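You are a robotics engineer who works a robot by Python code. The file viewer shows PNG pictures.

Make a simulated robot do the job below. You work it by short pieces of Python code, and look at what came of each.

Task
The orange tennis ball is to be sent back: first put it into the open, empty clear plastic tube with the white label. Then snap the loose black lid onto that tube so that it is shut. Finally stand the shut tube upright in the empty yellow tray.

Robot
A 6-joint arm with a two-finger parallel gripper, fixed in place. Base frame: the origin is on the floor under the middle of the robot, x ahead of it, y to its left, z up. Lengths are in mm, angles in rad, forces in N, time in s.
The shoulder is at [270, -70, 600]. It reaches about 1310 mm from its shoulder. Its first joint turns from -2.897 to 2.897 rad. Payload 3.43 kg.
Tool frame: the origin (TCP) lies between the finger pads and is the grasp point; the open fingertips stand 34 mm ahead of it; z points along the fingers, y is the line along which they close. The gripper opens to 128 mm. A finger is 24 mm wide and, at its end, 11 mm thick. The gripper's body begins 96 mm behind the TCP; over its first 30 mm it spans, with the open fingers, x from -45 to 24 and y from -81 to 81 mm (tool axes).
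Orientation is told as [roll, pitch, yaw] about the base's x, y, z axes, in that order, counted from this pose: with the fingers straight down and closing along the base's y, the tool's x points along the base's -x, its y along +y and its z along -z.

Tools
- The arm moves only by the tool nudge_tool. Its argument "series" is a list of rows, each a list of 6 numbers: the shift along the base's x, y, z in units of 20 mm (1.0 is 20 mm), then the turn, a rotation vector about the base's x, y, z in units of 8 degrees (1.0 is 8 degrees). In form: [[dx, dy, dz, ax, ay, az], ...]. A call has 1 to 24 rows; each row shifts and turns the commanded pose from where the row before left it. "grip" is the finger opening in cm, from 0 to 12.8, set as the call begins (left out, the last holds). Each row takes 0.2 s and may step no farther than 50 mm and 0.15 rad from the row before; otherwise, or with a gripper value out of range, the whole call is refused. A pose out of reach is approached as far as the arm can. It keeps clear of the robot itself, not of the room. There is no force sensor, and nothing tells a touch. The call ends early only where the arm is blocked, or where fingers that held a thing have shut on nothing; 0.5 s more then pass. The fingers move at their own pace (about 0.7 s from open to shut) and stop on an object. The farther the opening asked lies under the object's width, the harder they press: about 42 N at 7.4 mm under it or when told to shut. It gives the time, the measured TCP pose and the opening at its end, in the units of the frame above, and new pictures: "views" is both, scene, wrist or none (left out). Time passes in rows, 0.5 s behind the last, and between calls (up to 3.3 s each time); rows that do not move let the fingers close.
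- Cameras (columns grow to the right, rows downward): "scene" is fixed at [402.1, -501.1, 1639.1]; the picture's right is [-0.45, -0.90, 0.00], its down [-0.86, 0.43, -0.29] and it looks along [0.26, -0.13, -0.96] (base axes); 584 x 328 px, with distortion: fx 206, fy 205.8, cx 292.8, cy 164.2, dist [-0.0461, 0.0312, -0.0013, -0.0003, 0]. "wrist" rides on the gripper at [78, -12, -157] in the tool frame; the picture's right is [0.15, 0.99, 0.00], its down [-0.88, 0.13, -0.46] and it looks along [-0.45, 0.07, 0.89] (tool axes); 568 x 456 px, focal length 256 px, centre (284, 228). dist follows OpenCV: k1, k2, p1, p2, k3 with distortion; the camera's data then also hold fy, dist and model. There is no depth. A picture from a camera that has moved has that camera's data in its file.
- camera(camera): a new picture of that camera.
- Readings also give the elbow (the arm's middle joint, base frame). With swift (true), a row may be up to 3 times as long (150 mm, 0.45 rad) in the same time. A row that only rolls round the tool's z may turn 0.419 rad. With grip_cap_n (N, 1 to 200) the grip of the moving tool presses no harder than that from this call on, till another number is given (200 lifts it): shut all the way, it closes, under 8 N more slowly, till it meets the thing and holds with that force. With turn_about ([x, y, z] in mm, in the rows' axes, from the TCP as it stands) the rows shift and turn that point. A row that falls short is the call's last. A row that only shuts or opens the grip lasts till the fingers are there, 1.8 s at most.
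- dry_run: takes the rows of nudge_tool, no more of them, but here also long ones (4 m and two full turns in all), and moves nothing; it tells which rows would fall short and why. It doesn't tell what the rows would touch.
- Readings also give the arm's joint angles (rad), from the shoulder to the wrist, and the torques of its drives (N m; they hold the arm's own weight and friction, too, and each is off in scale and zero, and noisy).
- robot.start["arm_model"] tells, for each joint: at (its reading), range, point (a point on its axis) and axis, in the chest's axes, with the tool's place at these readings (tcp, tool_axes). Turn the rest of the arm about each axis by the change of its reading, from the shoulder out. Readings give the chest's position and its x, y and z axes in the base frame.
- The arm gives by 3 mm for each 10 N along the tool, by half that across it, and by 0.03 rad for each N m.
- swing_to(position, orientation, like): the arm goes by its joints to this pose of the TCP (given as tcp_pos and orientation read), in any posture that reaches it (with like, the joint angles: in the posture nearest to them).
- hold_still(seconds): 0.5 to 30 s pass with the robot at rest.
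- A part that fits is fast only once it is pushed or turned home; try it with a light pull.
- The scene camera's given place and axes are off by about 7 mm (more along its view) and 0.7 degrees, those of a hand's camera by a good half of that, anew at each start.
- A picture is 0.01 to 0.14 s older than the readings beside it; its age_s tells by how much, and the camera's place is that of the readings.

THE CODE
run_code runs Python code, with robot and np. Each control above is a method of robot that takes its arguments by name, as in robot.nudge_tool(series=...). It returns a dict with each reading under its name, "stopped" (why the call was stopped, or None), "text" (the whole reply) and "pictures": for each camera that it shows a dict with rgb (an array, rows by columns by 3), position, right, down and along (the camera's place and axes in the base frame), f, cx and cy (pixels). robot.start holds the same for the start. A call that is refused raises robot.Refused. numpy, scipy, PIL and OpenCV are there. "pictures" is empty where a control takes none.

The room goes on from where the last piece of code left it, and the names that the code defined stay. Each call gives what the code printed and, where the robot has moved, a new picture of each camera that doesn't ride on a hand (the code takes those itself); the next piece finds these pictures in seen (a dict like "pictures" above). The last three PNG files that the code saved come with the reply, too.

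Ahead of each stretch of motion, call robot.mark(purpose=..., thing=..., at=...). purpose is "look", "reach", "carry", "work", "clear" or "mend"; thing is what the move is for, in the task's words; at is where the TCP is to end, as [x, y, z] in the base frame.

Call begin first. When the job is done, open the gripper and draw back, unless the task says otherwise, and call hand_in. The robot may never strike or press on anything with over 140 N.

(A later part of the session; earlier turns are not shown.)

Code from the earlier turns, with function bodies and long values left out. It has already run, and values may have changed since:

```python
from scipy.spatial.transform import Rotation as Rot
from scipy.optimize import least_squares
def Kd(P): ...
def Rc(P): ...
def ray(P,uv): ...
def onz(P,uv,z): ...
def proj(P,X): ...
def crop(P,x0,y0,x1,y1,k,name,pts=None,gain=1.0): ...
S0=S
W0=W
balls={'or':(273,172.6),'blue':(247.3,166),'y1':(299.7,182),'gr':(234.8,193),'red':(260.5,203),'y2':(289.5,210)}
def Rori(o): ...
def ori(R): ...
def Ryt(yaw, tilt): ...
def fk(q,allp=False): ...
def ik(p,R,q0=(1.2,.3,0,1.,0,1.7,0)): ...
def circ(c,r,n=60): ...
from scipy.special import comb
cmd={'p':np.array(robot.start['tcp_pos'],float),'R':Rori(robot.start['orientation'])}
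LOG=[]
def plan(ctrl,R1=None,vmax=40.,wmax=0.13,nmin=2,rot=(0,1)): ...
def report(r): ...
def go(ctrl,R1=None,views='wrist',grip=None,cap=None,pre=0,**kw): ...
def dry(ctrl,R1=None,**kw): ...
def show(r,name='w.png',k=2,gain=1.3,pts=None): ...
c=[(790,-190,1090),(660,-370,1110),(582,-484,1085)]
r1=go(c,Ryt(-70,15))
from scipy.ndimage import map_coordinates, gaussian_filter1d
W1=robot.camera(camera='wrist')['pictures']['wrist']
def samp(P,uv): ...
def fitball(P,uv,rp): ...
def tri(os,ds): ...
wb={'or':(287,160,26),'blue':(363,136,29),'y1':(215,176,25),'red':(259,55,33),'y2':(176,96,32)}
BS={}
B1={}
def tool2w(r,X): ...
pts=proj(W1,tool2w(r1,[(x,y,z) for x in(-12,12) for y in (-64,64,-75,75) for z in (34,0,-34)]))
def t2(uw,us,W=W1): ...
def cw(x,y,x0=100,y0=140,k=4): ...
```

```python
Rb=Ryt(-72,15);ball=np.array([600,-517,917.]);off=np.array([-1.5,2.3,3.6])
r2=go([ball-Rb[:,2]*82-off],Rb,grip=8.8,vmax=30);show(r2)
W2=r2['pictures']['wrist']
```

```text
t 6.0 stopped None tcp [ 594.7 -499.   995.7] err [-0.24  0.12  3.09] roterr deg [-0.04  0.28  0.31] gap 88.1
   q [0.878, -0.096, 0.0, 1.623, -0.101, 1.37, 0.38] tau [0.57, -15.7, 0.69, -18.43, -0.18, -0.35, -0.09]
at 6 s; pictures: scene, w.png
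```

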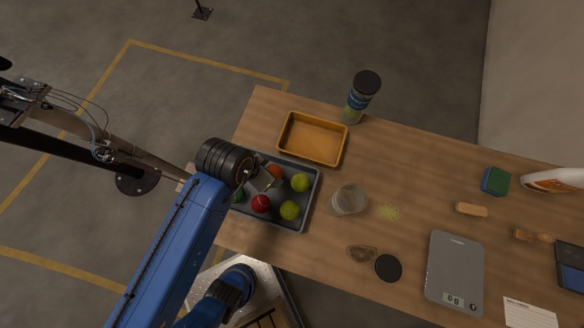

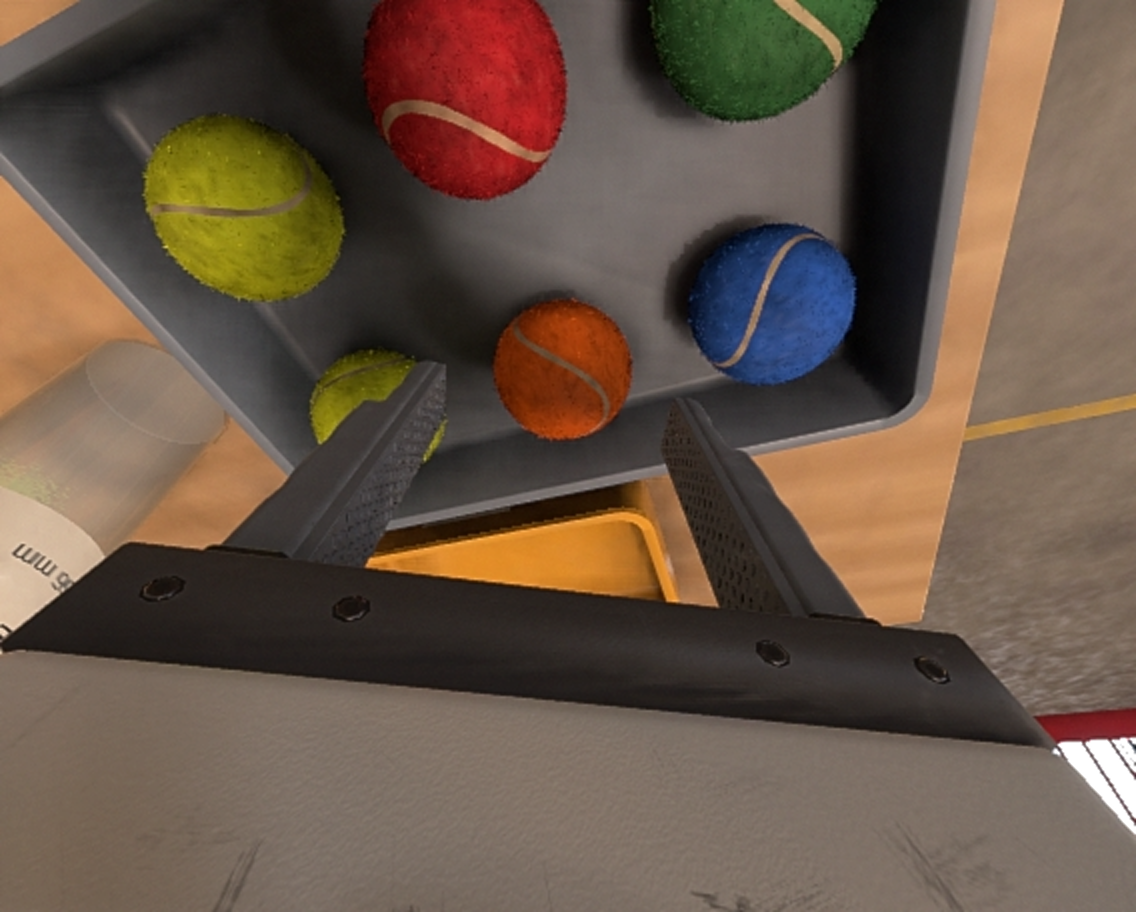

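```python
B2={k:fitball(W2,v[:2],v[2]) for k,v in {'or':(281,184,35),'blue':(385,152,41),'y2':(124,105,48)}.items()}
def fix(P,x):
    Q=dict(P);M=Rc(P);u,_,vt=np.linalg.svd(M);M=u@vt
    Q['position']=P['position']+np.array(x[:3])@M
    M=Rot.from_rotvec(np.radians(x[3:6])).as_matrix().T@M
    Q['right'],Q['down'],Q['along']=M;return Q
FC=[(r1,W1,(12,-64,34),cw(494,210,165,165,16)),(r1,W1,(-12,-64,34),cw(505,665,165,165,16)),(r1,W1,(12,64,34),cw(342,197,340,190,16)),(r1,W1,(-12,64,34),cw(217,603,340,190,16))]
names=list(BS)
def res(x):
    xw,xs=x[:6],x[6:12];zb=x[12];hw,tz=x[13],x[14];B={k:np.r_[x[15+2*i:17+2*i],zb] for i,k in enumerate(names)}
    o=[xw[:3]/2.5,xw[3:]/.25,xs[:3]/[4,4,7],xs[3:]/.45,[(hw-12)/1,(tz-34)/1]]
    for P,BB,sg in((fix(W1,xw),B1,.6),(fix(W2,xw),B2,.6),(fix(S0,xs),BS,.3)):
        for k,(a,th) in BB.items():
            P0=W1 if BB is B1 else W2 if BB is B2 else S0
            uv=proj(P0,P0['position']+a*300)
            o.append((proj(P,B[k])-uv)/sg);o.append([(np.arcsin(33/np.linalg.norm(B[k]-P['position']))-th)*P['f']/.3])
    for r,P,X,uv in FC:
        o.append((proj(fix(P,xw),tool2w(r,(np.sign(X[0])*hw,X[1],tz)))-uv)/.7)
    return np.concatenate(o)
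x0=np.r_[np.zeros(12),917,12,34,np.concatenate([onz(S0,balls[k],917)[:2] for k in names])]
sol=least_squares(res,x0);x=sol.x;print(x[:6],x[6:12],x[12:15],x[15:]);print(sol.fun)
print(np.sqrt(np.diag(np.linalg.inv(sol.jac.T@sol.jac))))
XW=x[:6];XS=x[6:12];ball=np.r_[x[15:17],x[12]]
print('ball in tool',(ball-r2['tcp_pos'])@Rori(r2['orientation']))
for r in (robot.start,r1,r2):
    P=r['pictures'].get('wrist',W0);print((P['position']-r['tcp_pos'])@Rori(r['orientation']), fk(r['joint angles'])[0]-r['tcp_pos'])
pts=proj(fix(W2,XW),tool2w(r2,[(a,y,z) for a in(-12,12) for y in (-44,44) for z in (34,0,-34)]))
crop(W2,100,140,450,330,4,'a.png',pts,1.8)
```

```text
[ 3.85  0.37  2.94 -0.53  0.27 -0.03] [-0.86 -1.99  6.16  0.22  0.07  0.43] [915.46  11.55  33.53] [ 603.53 -520.64  667.82 -449.67  530.26 -590.32  525.02 -435.35  461.6  -513.82]
[ 1.54  0.15  1.18 -2.11  1.1  -0.12 -0.22 -0.5   0.88  0.49  0.16  0.97 -0.45 -0.47  0.56  0.71  0.07  0.6   1.3   0.06 -0.08  0.73 -0.46 -0.38 -0.01  0.14
  0.52  0.82  0.13 -0.09 -0.99 -0.48 -0.17 -0.94 -0.35 -0.67 -0.58 -0.19  0.82 -0.11  1.16  0.53  0.47 -0.44 -0.58  0.64  1.13 -0.49 -0.46 -0.44 -0.28 -0.61
  2.2   0.71  0.18 -0.02 -0.14  0.08 -0.27 -0.32  0.25]
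[0.78 0.79 1.1  0.18 0.19 0.16 3.27 3.29 3.75 0.26 0.26 0.3  1.37 0.29 0.93 0.63 0.9  0.77 0.77 0.88 1.26 0.73 0.86 0.63 0.93]
ball in tool [-1.82  1.98 83.53]
[  77.69  -12.78 -157.8 ] [-1.65  0.3   1.65]
[  77.89  -12.41 -156.57] [-1.48  1.19  0.55]
[  76.56  -12.16 -158.36] [-1.53  1.2   1.31]
at 6 s; pictures: a.png
```

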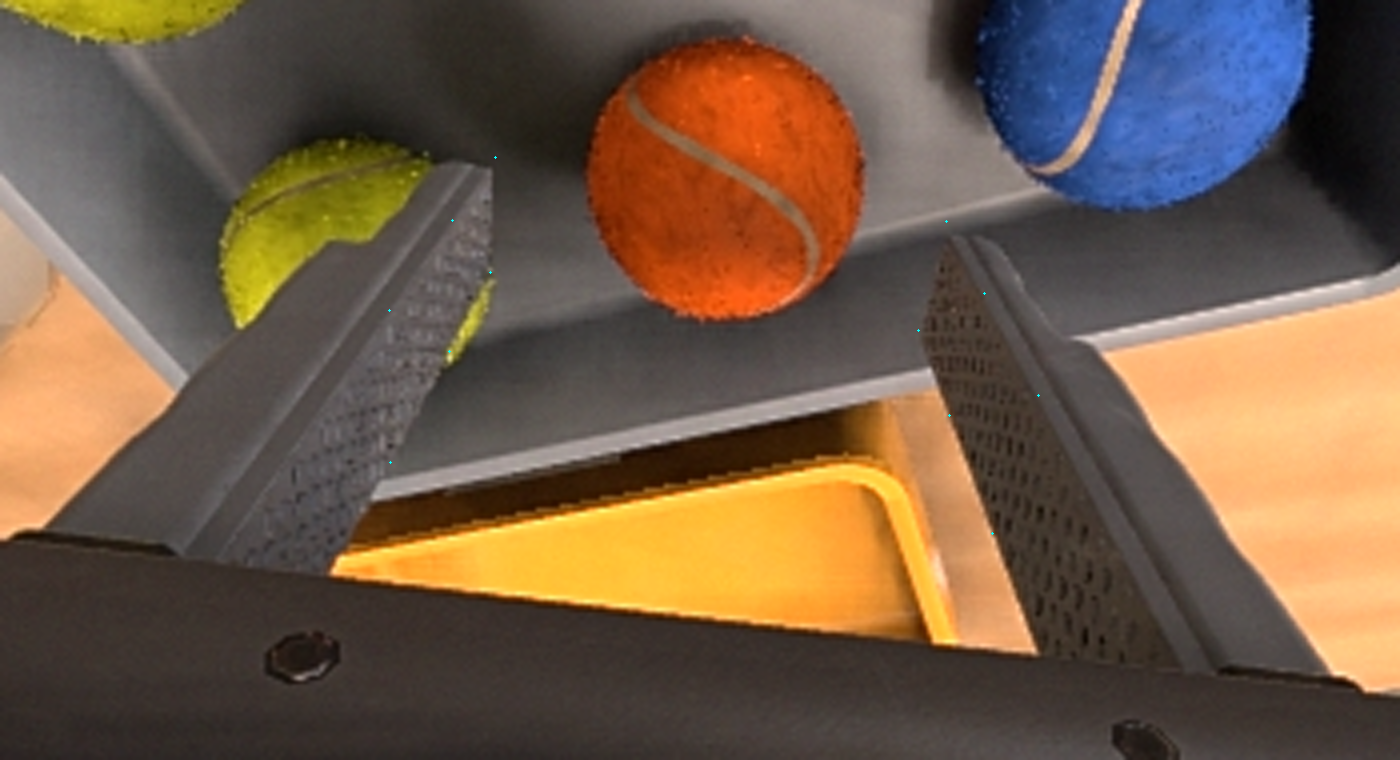

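```python
np.set_printoptions(precision=4)
for r,P in ((robot.start,W0),(r1,W1),(r2,W2)):
    p,R=fk(r['joint angles']);Rm=Rori(r['orientation'])
    print('fk  ',(P['position']-p)@R,(Rc(P)@R).ravel())
for r,P in ((robot.start,W0),(r1,W1),(r2,W2)):
    Rm=Rori(r['orientation'])
    print('read',(P['position']-r['tcp_pos'])@Rm,(Rc(P)@Rm).ravel())
for p,R,P in ((np.array([822.4,-68.3,926.4]),Rori([0,0,-.001]),W0),(np.array([582,-484,1085]),Ryt(-70,15),W1),(cmd['p'],cmd['R'],W2)):
    print('cmd ',(P['position']-p)@R,(Rc(P)@R).ravel())
np.set_printoptions(precision=2)
print(r2['text'])
```

```text
fk   [  75.955   -12.9911 -156.1955] [ 0.147   0.9891 -0.0017 -0.8814  0.1302 -0.4542 -0.4491  0.0683  0.8909]
fk   [  75.9849  -11.0328 -155.8899] [ 0.148   0.989  -0.0002 -0.881   0.1319 -0.4544 -0.4493  0.0675  0.8909]
fk   [  74.81    -10.8956 -156.9446] [ 0.1454  0.9894 -0.0016 -0.882   0.1288 -0.4534 -0.4484  0.0674  0.8913]
read [  77.6873  -12.7777 -157.8   ] [ 0.1481  0.989  -0.0016 -0.881   0.1312 -0.4547 -0.4495  0.0687  0.8906]
read [  77.8878  -12.4109 -156.5703] [ 0.1493  0.9888 -0.0016 -0.8794  0.1321 -0.4574 -0.4521  0.0697  0.8893]
read [  76.556   -12.1593 -158.3615] [ 0.146   0.9893 -0.002  -0.8804  0.1289 -0.4565 -0.4514  0.0685  0.8897]
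cmd  [  77.6873  -12.7777 -157.8   ] [ 0.1481  0.989  -0.0016 -0.881   0.1312 -0.4547 -0.4495  0.0687  0.8906]
cmd  [  79.1039  -13.0027 -160.9581] [ 0.149   0.9888 -0.0019 -0.8807  0.1319 -0.455  -0.4496  0.0695  0.8906]
cmd  [  75.7316  -12.3234 -161.4978] [ 0.1523  0.9884  0.0011 -0.8799  0.136  -0.4554 -0.4502  0.0685  0.8903]
time: 6.0
tcp_pos: [594.7, -499.0, 995.7]
orientation: [-0.005, -0.261, -1.25]
finger_gap: 88.1
joint angles: [0.878, -0.096, 0.0, 1.623, -0.101, 1.37, 0.38]
joint torques: [0.57, -15.7, 0.69, -18.43, -0.18, -0.35, -0.09]
elbow: [263.4, -62.6, 1173.7]
joints allow a turn about the tool's z of: [2.618, -3.316]
chest position: [270.8, -0.5, 597.4]
chest axes: [[1.0, 0.0, -0.0013], [0.0, 1.0, 0.0013], [0.0013, -0.0013, 1.0]]
at 6 s; pictures: none, as the robot has not moved
```

```python
tgt=np.array([603,-520,915.5])-Rb[:,2]*21-np.array([0,0,3.2])
robot.mark(purpose='reach',thing='orange tennis ball',at=tgt.round().tolist())
rows,X,_=plan([tgt],vmax=25)
r3=go([tgt],vmax=25)
def grip(g,cap=None,views='wrist'):
    a=dict(series=[[0]*6],grip=g,views=views)
    if cap is not None:a['grip_cap_n']=cap
    r=robot.nudge_tool(**a);LOG.append(r);report(r);return r
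show(r3,'a.png')
r4=grip(0,20);show(r4)
```

```text
t 7.1 stopped None tcp [ 600.6 -514.7  931.8] err [-0.72  0.13 -0.78] roterr deg [-0.04  0.28  0.31] gap 88.1
   q [0.888, -0.077, 0.0, 1.731, -0.101, 1.243, 0.384] tau [0.3, -17.0, 0.6, -18.13, -0.29, -0.41, -0.06]
t 9.8 stopped None tcp [ 600.2 -514.4  932. ] err [-1.12  0.43 -0.58] roterr deg [-0.08  0.03 -0.15] gap 56.1
   q [0.89, -0.079, 0.0, 1.733, -0.098, 1.239, 0.387] tau [0.74, -14.74, 0.64, -18.41, -0.28, -0.48, -0.04]
at 10 s; pictures: scene, a.png, w.png
```

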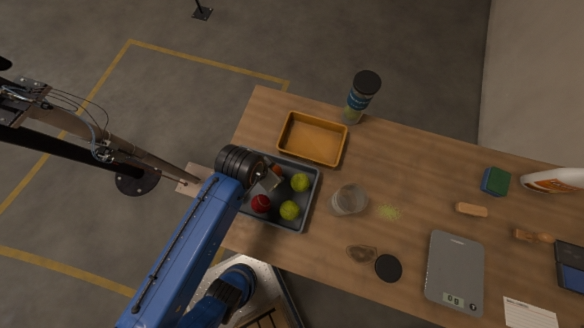

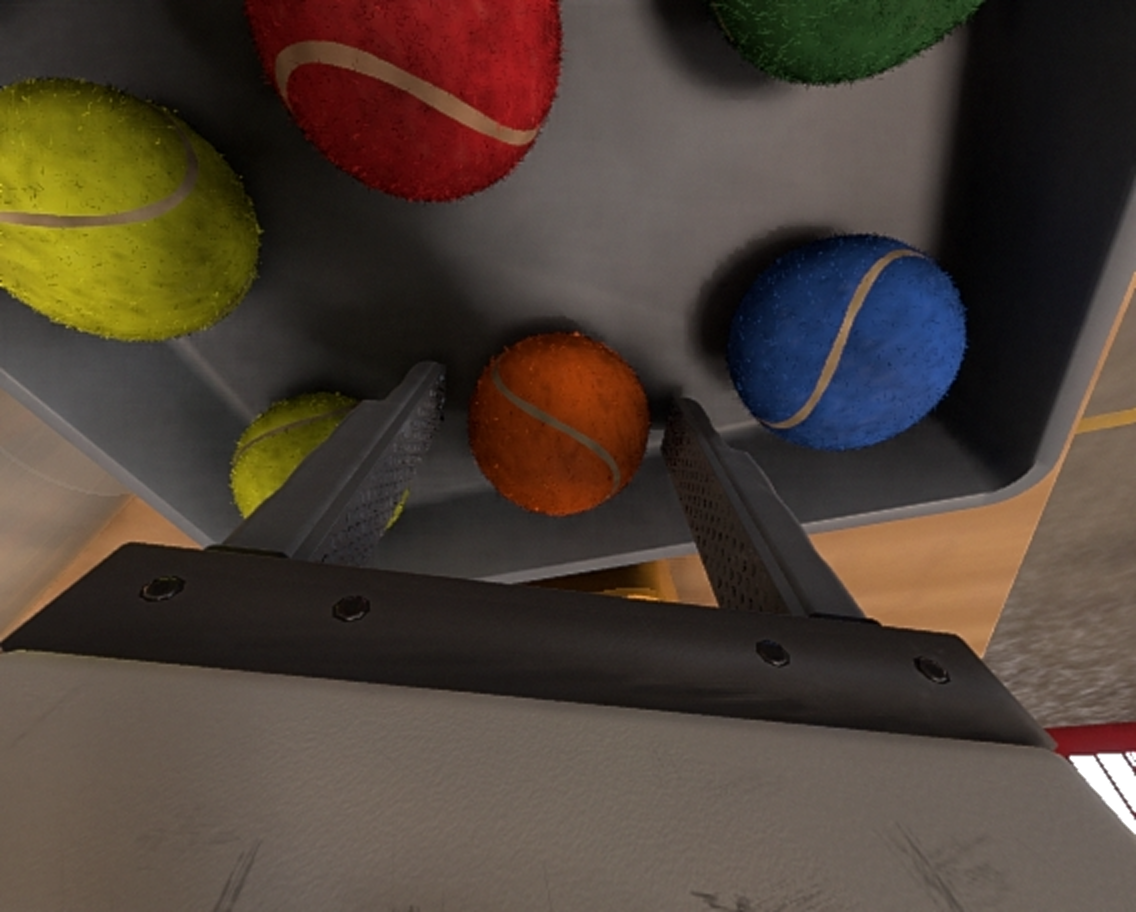

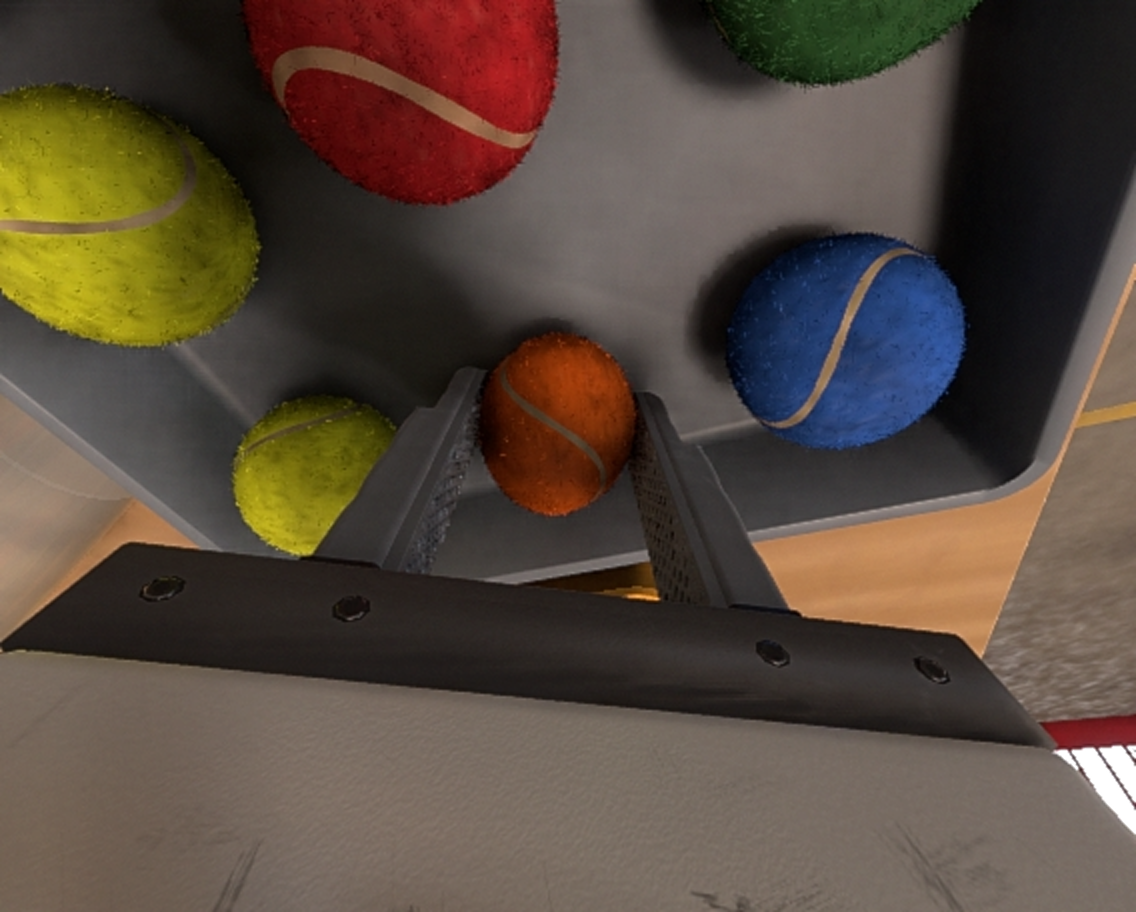

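```python
def circres(P,uvs,c,r):
    C=proj(P,circ(c,r,720));T=np.roll(C,-1,0)-np.roll(C,1,0);T/=np.linalg.norm(T,axis=1)[:,None]
    uvs=np.atleast_2d(uvs);i=np.linalg.norm(uvs[:,None]-C[None],axis=2).argmin(1);d=uvs-C[i]
    return d[:,0]*T[i,1]-d[:,1]*T[i,0]
def silres(P,uvs,c,r):
    D=np.atleast_2d(ray(P,uvs));h=np.linalg.norm(D[:,:2],axis=1);n=D[:,:2]/h[:,None];v=np.array(c[:2])-P['position'][:2]
    return (np.abs(n[:,0]*v[1]-n[:,1]*v[0])-r)/(np.linalg.norm(v)/h)*P['f']
c1=lambda L:np.array([cw(a,b,0,130,6) for a,b in L])
base1=c1([(640,100),(700,98),(780,135),(860,210),(895,290)]);in1=c1([(572,175),(600,258),(680,335),(790,372)])
sil1=c1([(0,575),(200,432),(400,288),(560,165),(700,520),(800,425)]);rim1=c1([(0,805),(80,842),(155,882)])
rimS=np.array([cw(a,b,220,140,8) for a,b in [(1065,343),(1188,470),(1075,587),(945,470),(1152,380),(1155,550),(980,378)]])
F1=fix(W1,XW);FS=fix(S0,XS)
def f(x):
    cx,cy,r,zt,zb=x
    return np.r_[circres(F1,base1,(cx,cy,zb),r),circres(F1,in1,(cx,cy,zb+2),r-1),silres(F1,sil1,(cx,cy),r),circres(F1,rim1,(cx,cy,zt),r),circres(FS,rimS,(cx,cy,zt),r),(zb-879.5)/2]
s_=least_squares(f,[396,-680,40,1080,880]);print(s_.x,s_.fun)
T=s_.x
crop(S0,220,140,380,240,8,'a.png',proj(FS,np.r_[circ((T[0],T[1],T[3]),T[2]),circ((T[0],T[1],T[4]),T[2])]),1.4)
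crop(W2,0,130,170,310,6,'c.png',proj(fix(W2,XW),np.r_[circ((T[0],T[1],T[3]),T[2]),circ((T[0],T[1],T[4]),T[2])]),1.4)
W3=r3['pictures']['wrist'];W4=r4['pictures']['wrist']
a,th=fitball(fix(W3,XW),(280,212),45);b=fix(W3,XW)['position']+a*33/np.sin(th);print(b,(b-r3['tcp_pos'])@Rori(r3['orientation']))
for r in (r3,r4):
    P=r['pictures']['wrist'];print((P['position']-r['tcp_pos'])@Rori(r['orientation']), fk(r['joint angles'])[0]-r['tcp_pos'],P['position'])
```

```text
[ 400.14 -676.26   38.05 1089.97  876.9 ] [ 0.03 -0.72  0.04  0.19 -1.03  0.67  0.68 -0.1  -0.9   0.9  -0.17 -1.29 -1.62 -2.63 -0.2  -1.47  0.09  1.11 -0.49 -0.98 -1.27 -0.86 -1.07 -0.82 -0.06 -1.3 ]
[ 603.23 -518.51  916.29] [-0.29  1.38 16.12]
[  77.55  -11.53 -159.56] [-1.27  2.16  3.27] [ 553.8 -407.9 1066. ]
[  77.42  -12.55 -160.22] [-1.29  1.81  3.24] [ 552.7 -407.4 1066.6]
at 10 s; pictures: a.png, c.png
```

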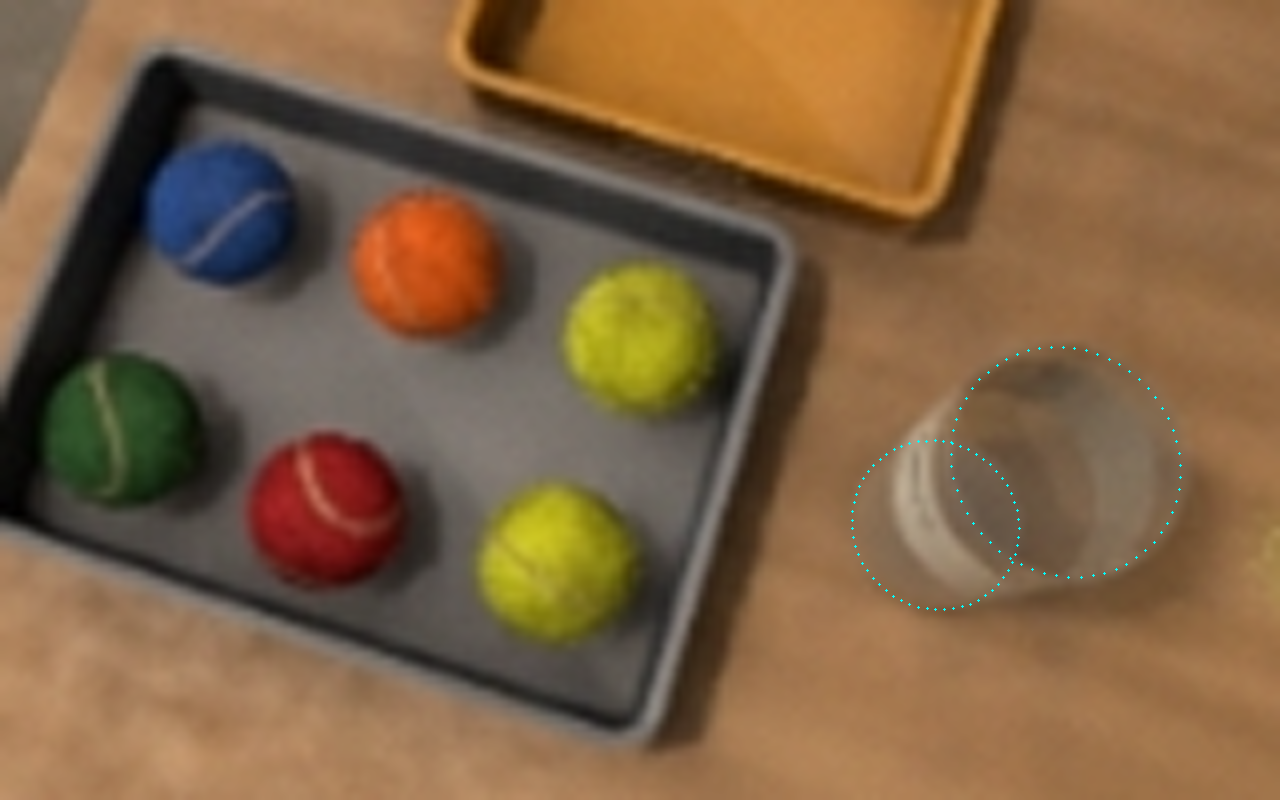

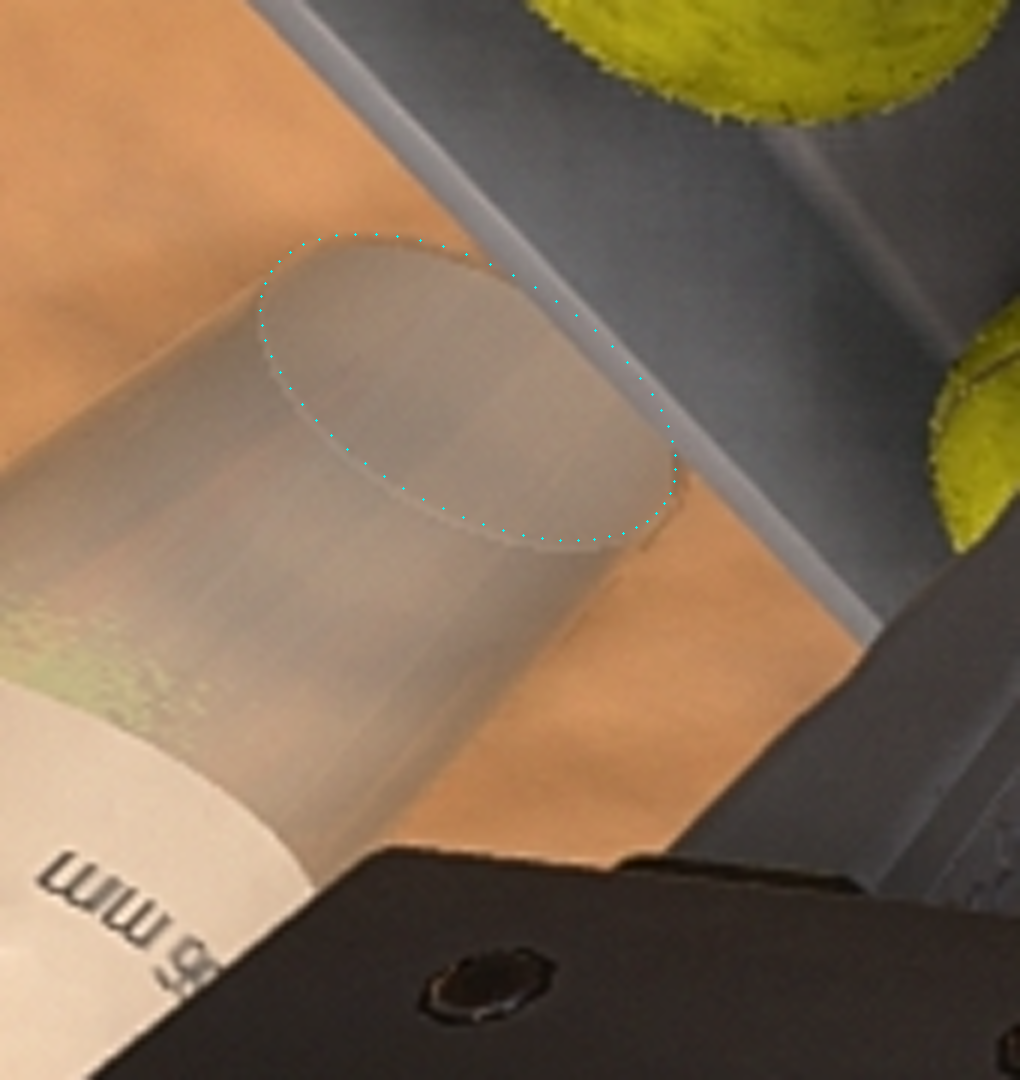

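```python
Rt=Ryt(-78,15)
tgt=np.array([400,-677,1155])-Rt[:,2]*18
c=[(596,-500,1130),(520,-570,1205),tgt]
dry(c,Rt)
robot.mark(purpose='carry',thing='orange tennis ball',at=[399,-672,1132])
r5=go(c,Rt,rot=(.15,1));show(r5);W5=r5['pictures']['wrist']
crop(W5,190,60,370,270,6,'a.png',None,1.5)
```

```text
13 rows
[[601.0, -515.0, 933.0], [601.0, -514.0, 941.0], [600.0, -513.0, 968.0], [595.0, -513.0, 1007.0], [588.0, -517.0, 1045.0], [576.0, -524.0, 1082.0], [560.0, -536.0, 1116.0], [539.0, -553.0, 1144.0], [513.0, -575.0, 1164.0], [485.0, -599.0, 1175.0], [456.0, -624.0, 1180.0], [426.0, -650.0, 1178.0], [406.0, -667.0, 1174.0], [399.0, -672.0, 1172.0]]
every row is in reach
t 12.8 stopped None tcp [ 401.2 -672.7 1176.1] err [ 2.17 -0.26  3.71] roterr deg [-0.1  -0.13  0.51] gap 46.7
   q [1.36, 0.157, 0.0, 0.941, 0.003, 1.778, -0.003] tau [0.16, -26.18, 0.81, -15.38, -0.08, -0.47, -0.03]
at 13 s; pictures: scene, w.png, a.png
```

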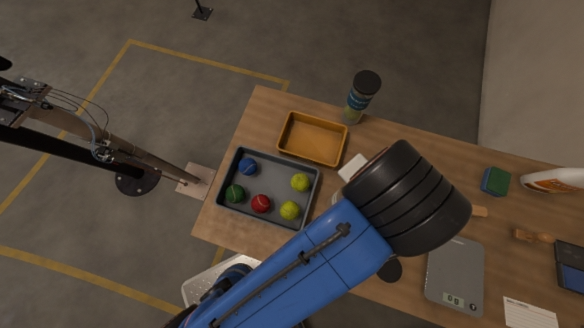

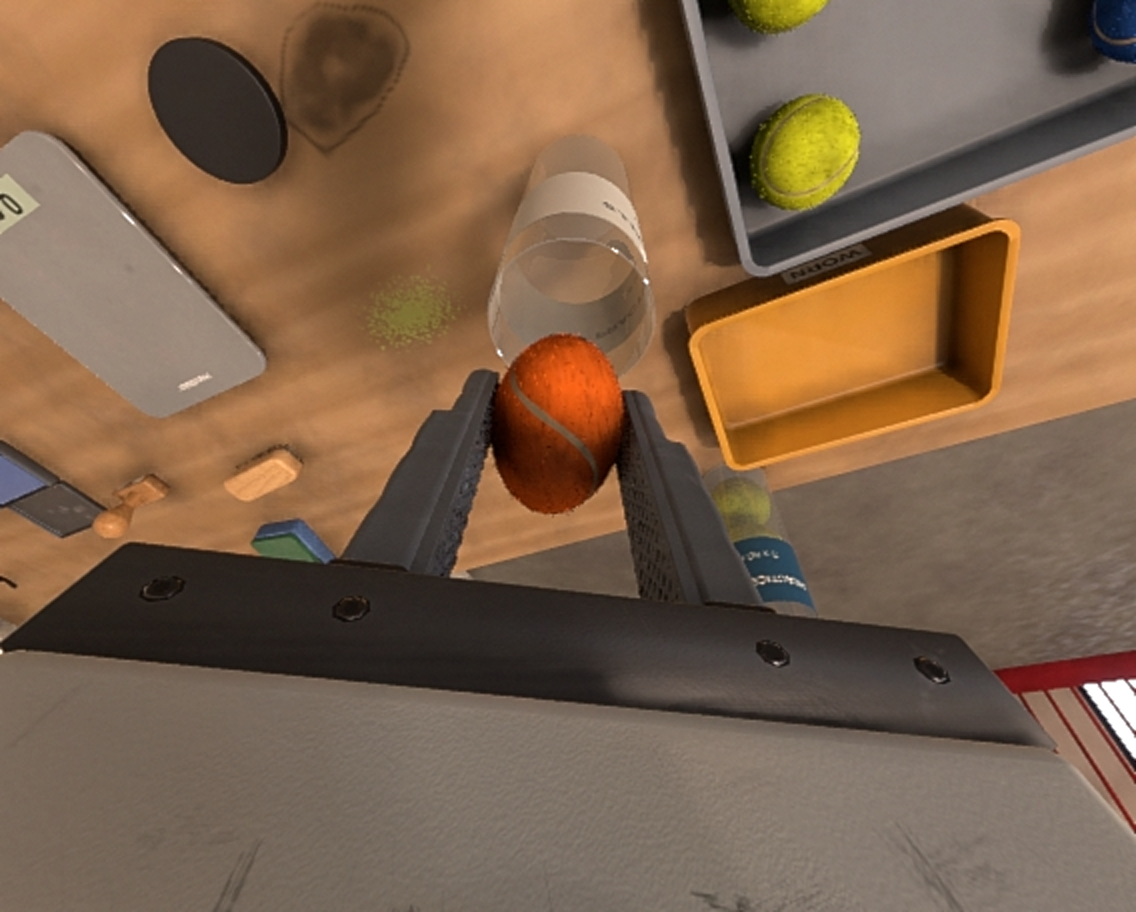

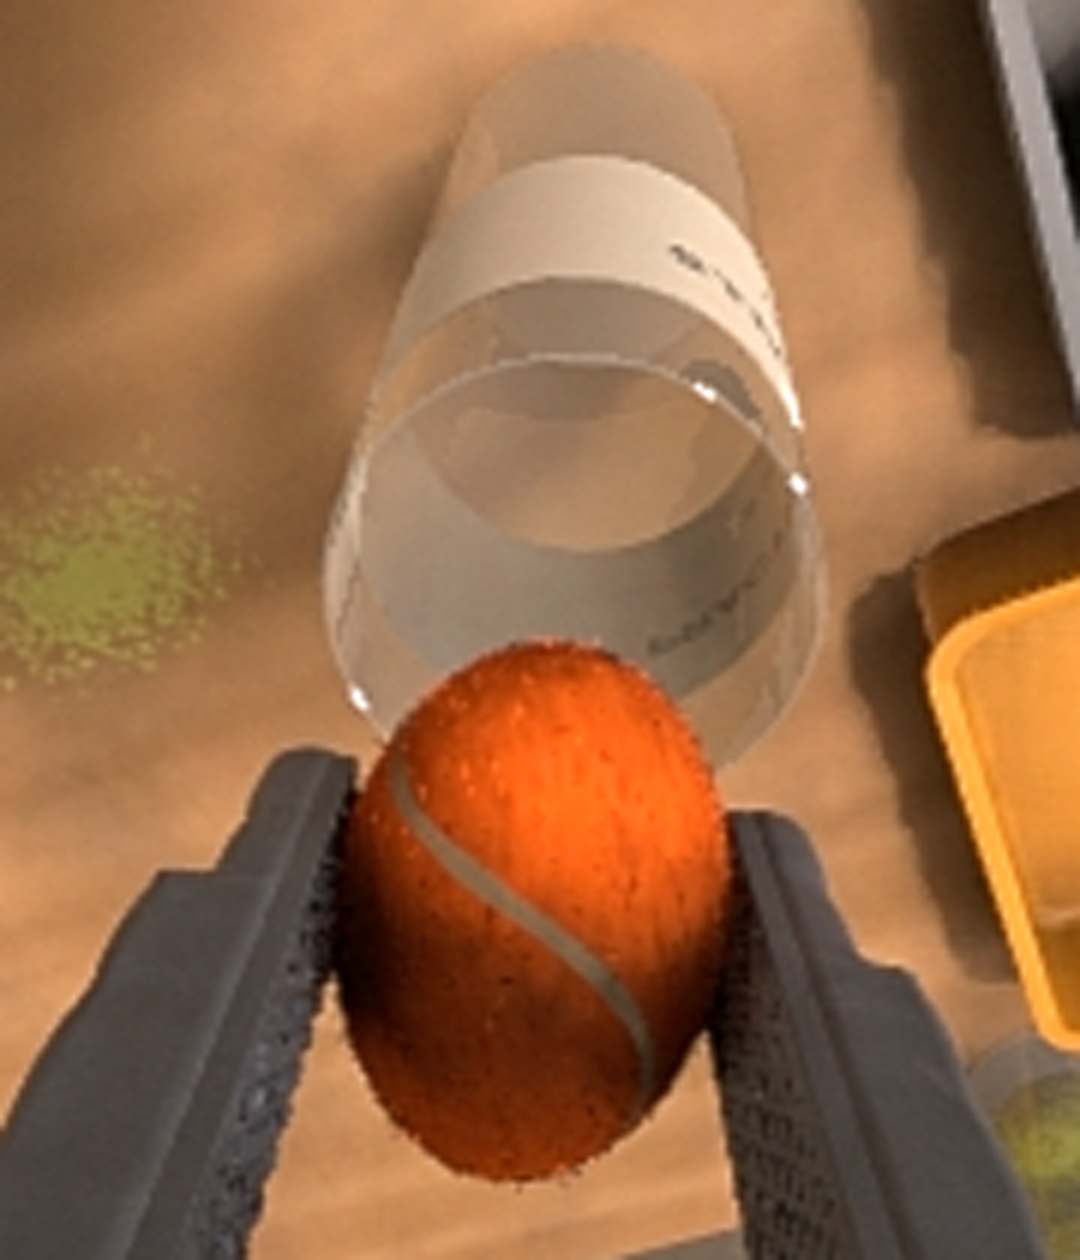

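```python
c5=lambda L:np.array([cw(a,b,190,60,6) for a,b in L])
rim5=c5([(560,357),(640,364),(705,391),(798,485),(824,580),(815,650),(775,728),(735,764),(358,698),(333,630),(332,560),(360,478),(400,420),(480,372)])
base5=c5([(600,42),(660,56),(720,110),(540,52),(490,90)])
F5=fix(W5,XW)
def f(x):
    cx,cy,r,zt,zb=x
    return np.r_[circres(F1,base1,(cx,cy,zb),r),circres(F1,in1,(cx,cy,zb+2),r-1),silres(F1,sil1,(cx,cy),r),circres(F1,rim1,(cx,cy,zt),r),circres(FS,rimS,(cx,cy,zt),r)*.5,(zb-879.5)/2,circres(F5,rim5,(cx,cy,zt),r-.4),circres(F5,base5,(cx,cy,zb),r)]
s_=least_squares(f,T);print(s_.x,s_.fun);T=s_.x
for zt in (1086,1090,1094):
    s2=least_squares(lambda x:circres(F5,rim5,(x[0],x[1],zt),x[2]),T[:3]);print(zt,s2.x,np.std(s2.fun))
TC=np.array([77.7,-12.3,-157.3])
RC=np.mean([Rc(r['pictures']['wrist'])@Rori(r['orientation']) for r in LOG]+[Rc(W0)@Rori(robot.start['orientation'])],0);u,_,vt=np.linalg.svd(RC);RC=u@vt
def cpose(P):
    R=Rc(P).T@RC;return P['position']-R@TC,R
for r in LOG:
    p,R=cpose(r['pictures']['wrist']);pf,Rf=fk(r['joint angles']);print(p,p-r['tcp_pos'],p-pf,np.degrees(Rot.from_matrix(R@Rf.T).as_rotvec()),np.degrees(ori(R)))
p3,R3=cpose(W3);print('ball in tool',(b-p3)@R3)
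p5,R5=cpose(W5);d=ray(F5,cw(535,911,190,60,6));dist=33/np.sin(np.arccos(ray(F5,cw(560,642,190,60,6))@ray(F5,cw(512,1181,190,60,6)))/2);bb=F5['position']+d*dist
print('ball now',bb,(bb-p5)@R5,cmd['p'])
crop(W5,60,5,160,105,10,'b.png',None,1.8)
crop(S0,365,245,415,295,20,'c.png',None,1.8)
```

```text
[ 402.34 -671.66   37.75 1091.88  881.69] [ 0.29 -0.39  0.42  0.61 -0.61  0.6   0.55 -0.2  -0.87  0.79 -0.28 -1.39 -1.71 -2.9  -0.45 -1.23  0.35  1.39 -0.36 -1.38 -0.75  0.39 -1.18 -1.1   0.54  1.09
 -0.65 -0.87 -0.74 -0.58 -0.34 -0.23 -0.49 -0.21 -0.5  -0.08  0.36  0.38 -0.67 -0.78  1.13  1.13  0.91  0.39  0.13]
1086 [ 403.4  -674.33   38.63] 0.30073307696500534
1090 [ 402.75 -672.31   37.93] 0.3007330769081789
1094 [ 402.1  -670.28   37.22] 0.3007330768795965
[ 580.71 -481.9  1088.07] [ 0.21 -0.2  -0.53] [ 1.69 -1.38 -1.07] [0.02 0.11 0.03] [ -0.01 -14.96 -69.88]
[ 595.17 -499.88  997.16] [ 0.47 -0.88  1.46] [ 2.   -2.08  0.15] [ 0.13  0.03 -0.1 ] [ -0.23 -15.01 -71.69]
[ 601.17 -514.09  934.04] [0.57 0.61 2.24] [ 1.84 -1.55 -1.03] [ 0.11  0.12 -0.03] [ -0.27 -14.97 -71.66]
[ 600.12 -513.75  934.8 ] [-0.08  0.65  2.8 ] [ 1.21 -1.16 -0.45] [ 0.23  0.13 -0.12] [  0.06 -15.   -72.11]
[ 400.32 -673.38 1175.46] [-0.88 -0.68 -0.64] [ 1.17 -3.95 -1.75] [0.13 0.18 0.04] [ -0.05 -15.05 -77.62]
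ball in tool [-0.09  0.65 18.39]
ball now [ 401.96 -678.73 1156.43] [-0.44  0.46 19.83] [ 399.03 -672.44 1172.39]
at 13 s; pictures: b.png, c.png
```

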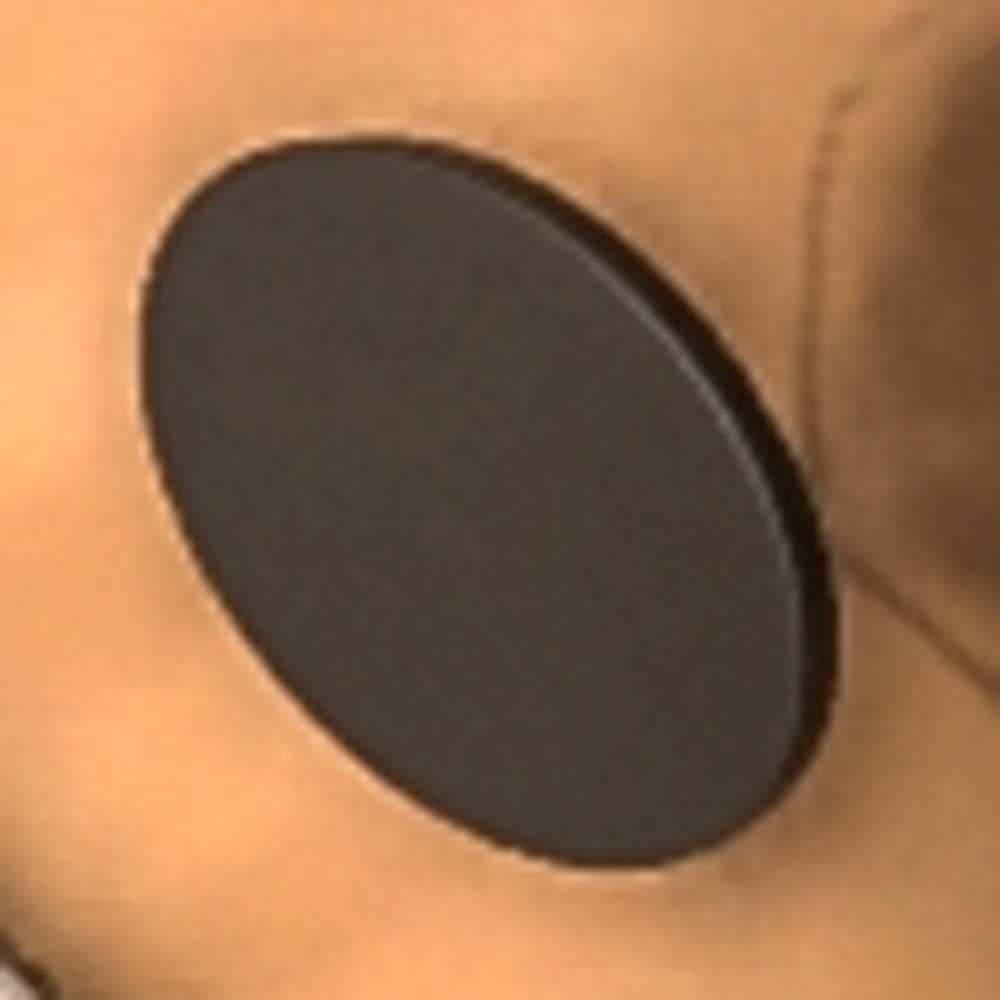

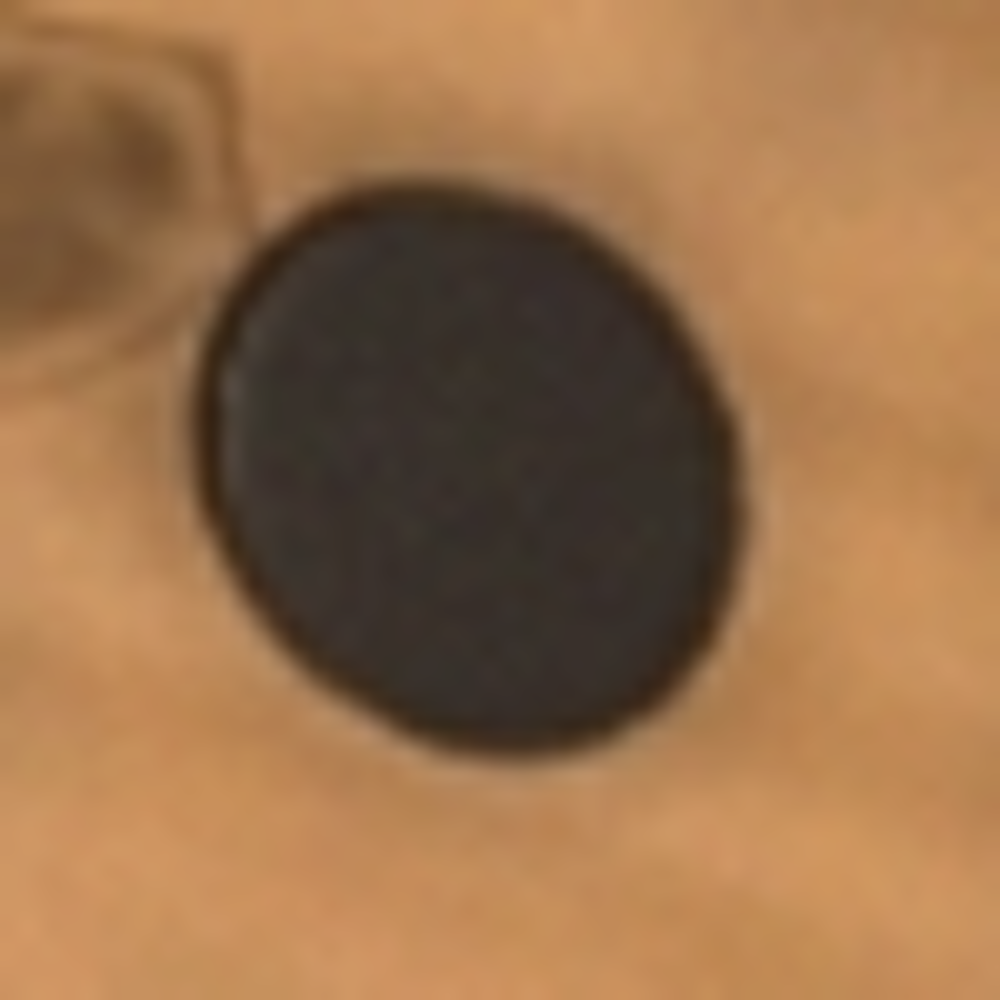

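```python
tgt=cmd['p']+[0.5,6,-42]
robot.mark(purpose='carry',thing='orange tennis ball',at=tgt.round().tolist())
r6=go([tgt],vmax=20);W6=r6['pictures']['wrist'];F6=fix(W6,XW)
p6,R6=cpose(W6);print(p6,p6+R6@[-.3,.5,19])
crop(W6,190,80,370,290,6,'a.png',proj(F6,circ((T[0],T[1],T[3]),T[2])),1.5)
```

```text
t 14.0 stopped None tcp [ 397.9 -666.7 1131.9] err [-1.63 -0.26  1.51] roterr deg [-0.06 -0.07  0.09] gap 46.7
   q [1.36, 0.098, 0.0, 1.117, 0.002, 1.663, 0.0] tau [0.5, -23.94, 0.49, -16.7, -0.01, -0.29, -0.1]
[ 399.73 -666.57 1132.45] [ 401.32 -671.56 1114.18]
at 14 s; pictures: scene, a.png
```

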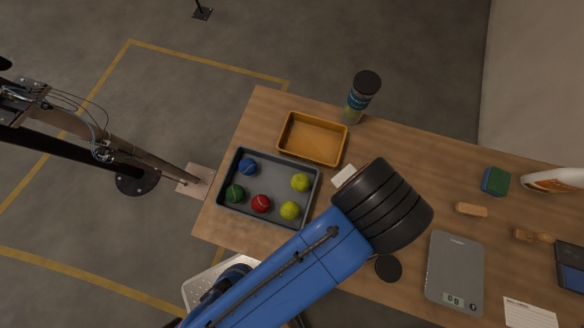

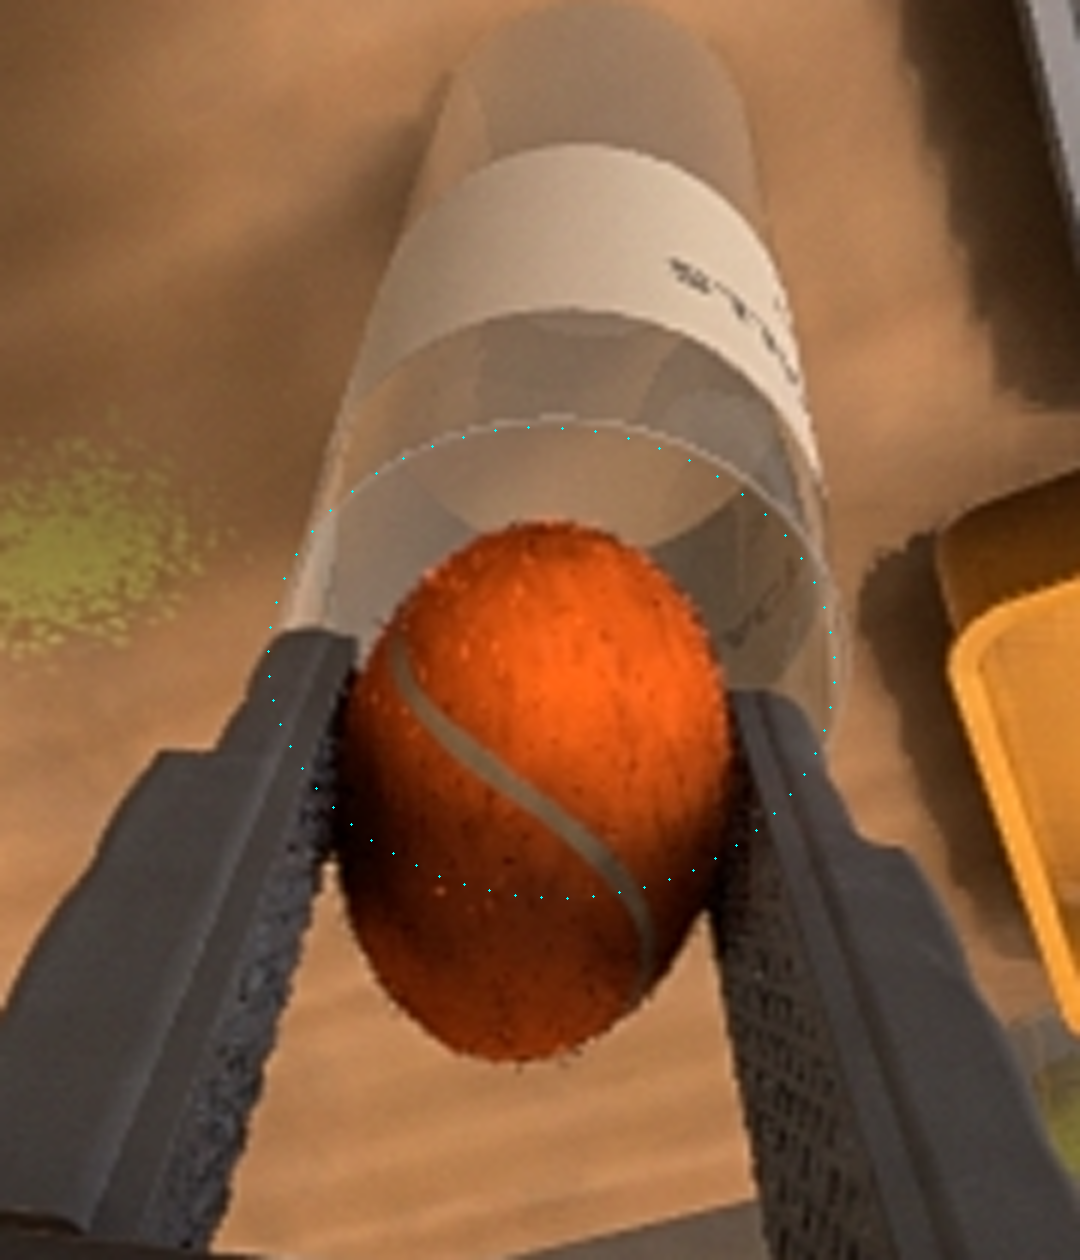

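```python
robot.mark(purpose='clear',thing='orange tennis ball',at=cmd['p'].round().tolist())
r7=grip(10.6);W7=robot.camera(camera='wrist')['pictures']['wrist'];F7=fix(W7,XW)
show(r7)
crop(W7,190,60,370,270,6,'a.png',proj(F7,circ((T[0],T[1],T[3]),T[2])),1.5)
print(cpose(W7)[0],W7['position'],W6['position'])
```

```text
t 15.2 stopped None tcp [ 398.9 -666.1 1132.2] err [-0.63  0.34  1.81] roterr deg [0.03 0.06 0.06] gap 105.8
   q [1.36, 0.101, 0.0, 1.112, -0.002, 1.669, 0.0] tau [0.21, -23.41, 0.59, -16.23, -0.1, -0.39, 0.0]
[ 398.4  -666.17 1133.36] [ 362.5 -555.8 1265.5] [ 363.4 -555.9 1264.2]
at 15 s; pictures: scene, w.png, a.png
```

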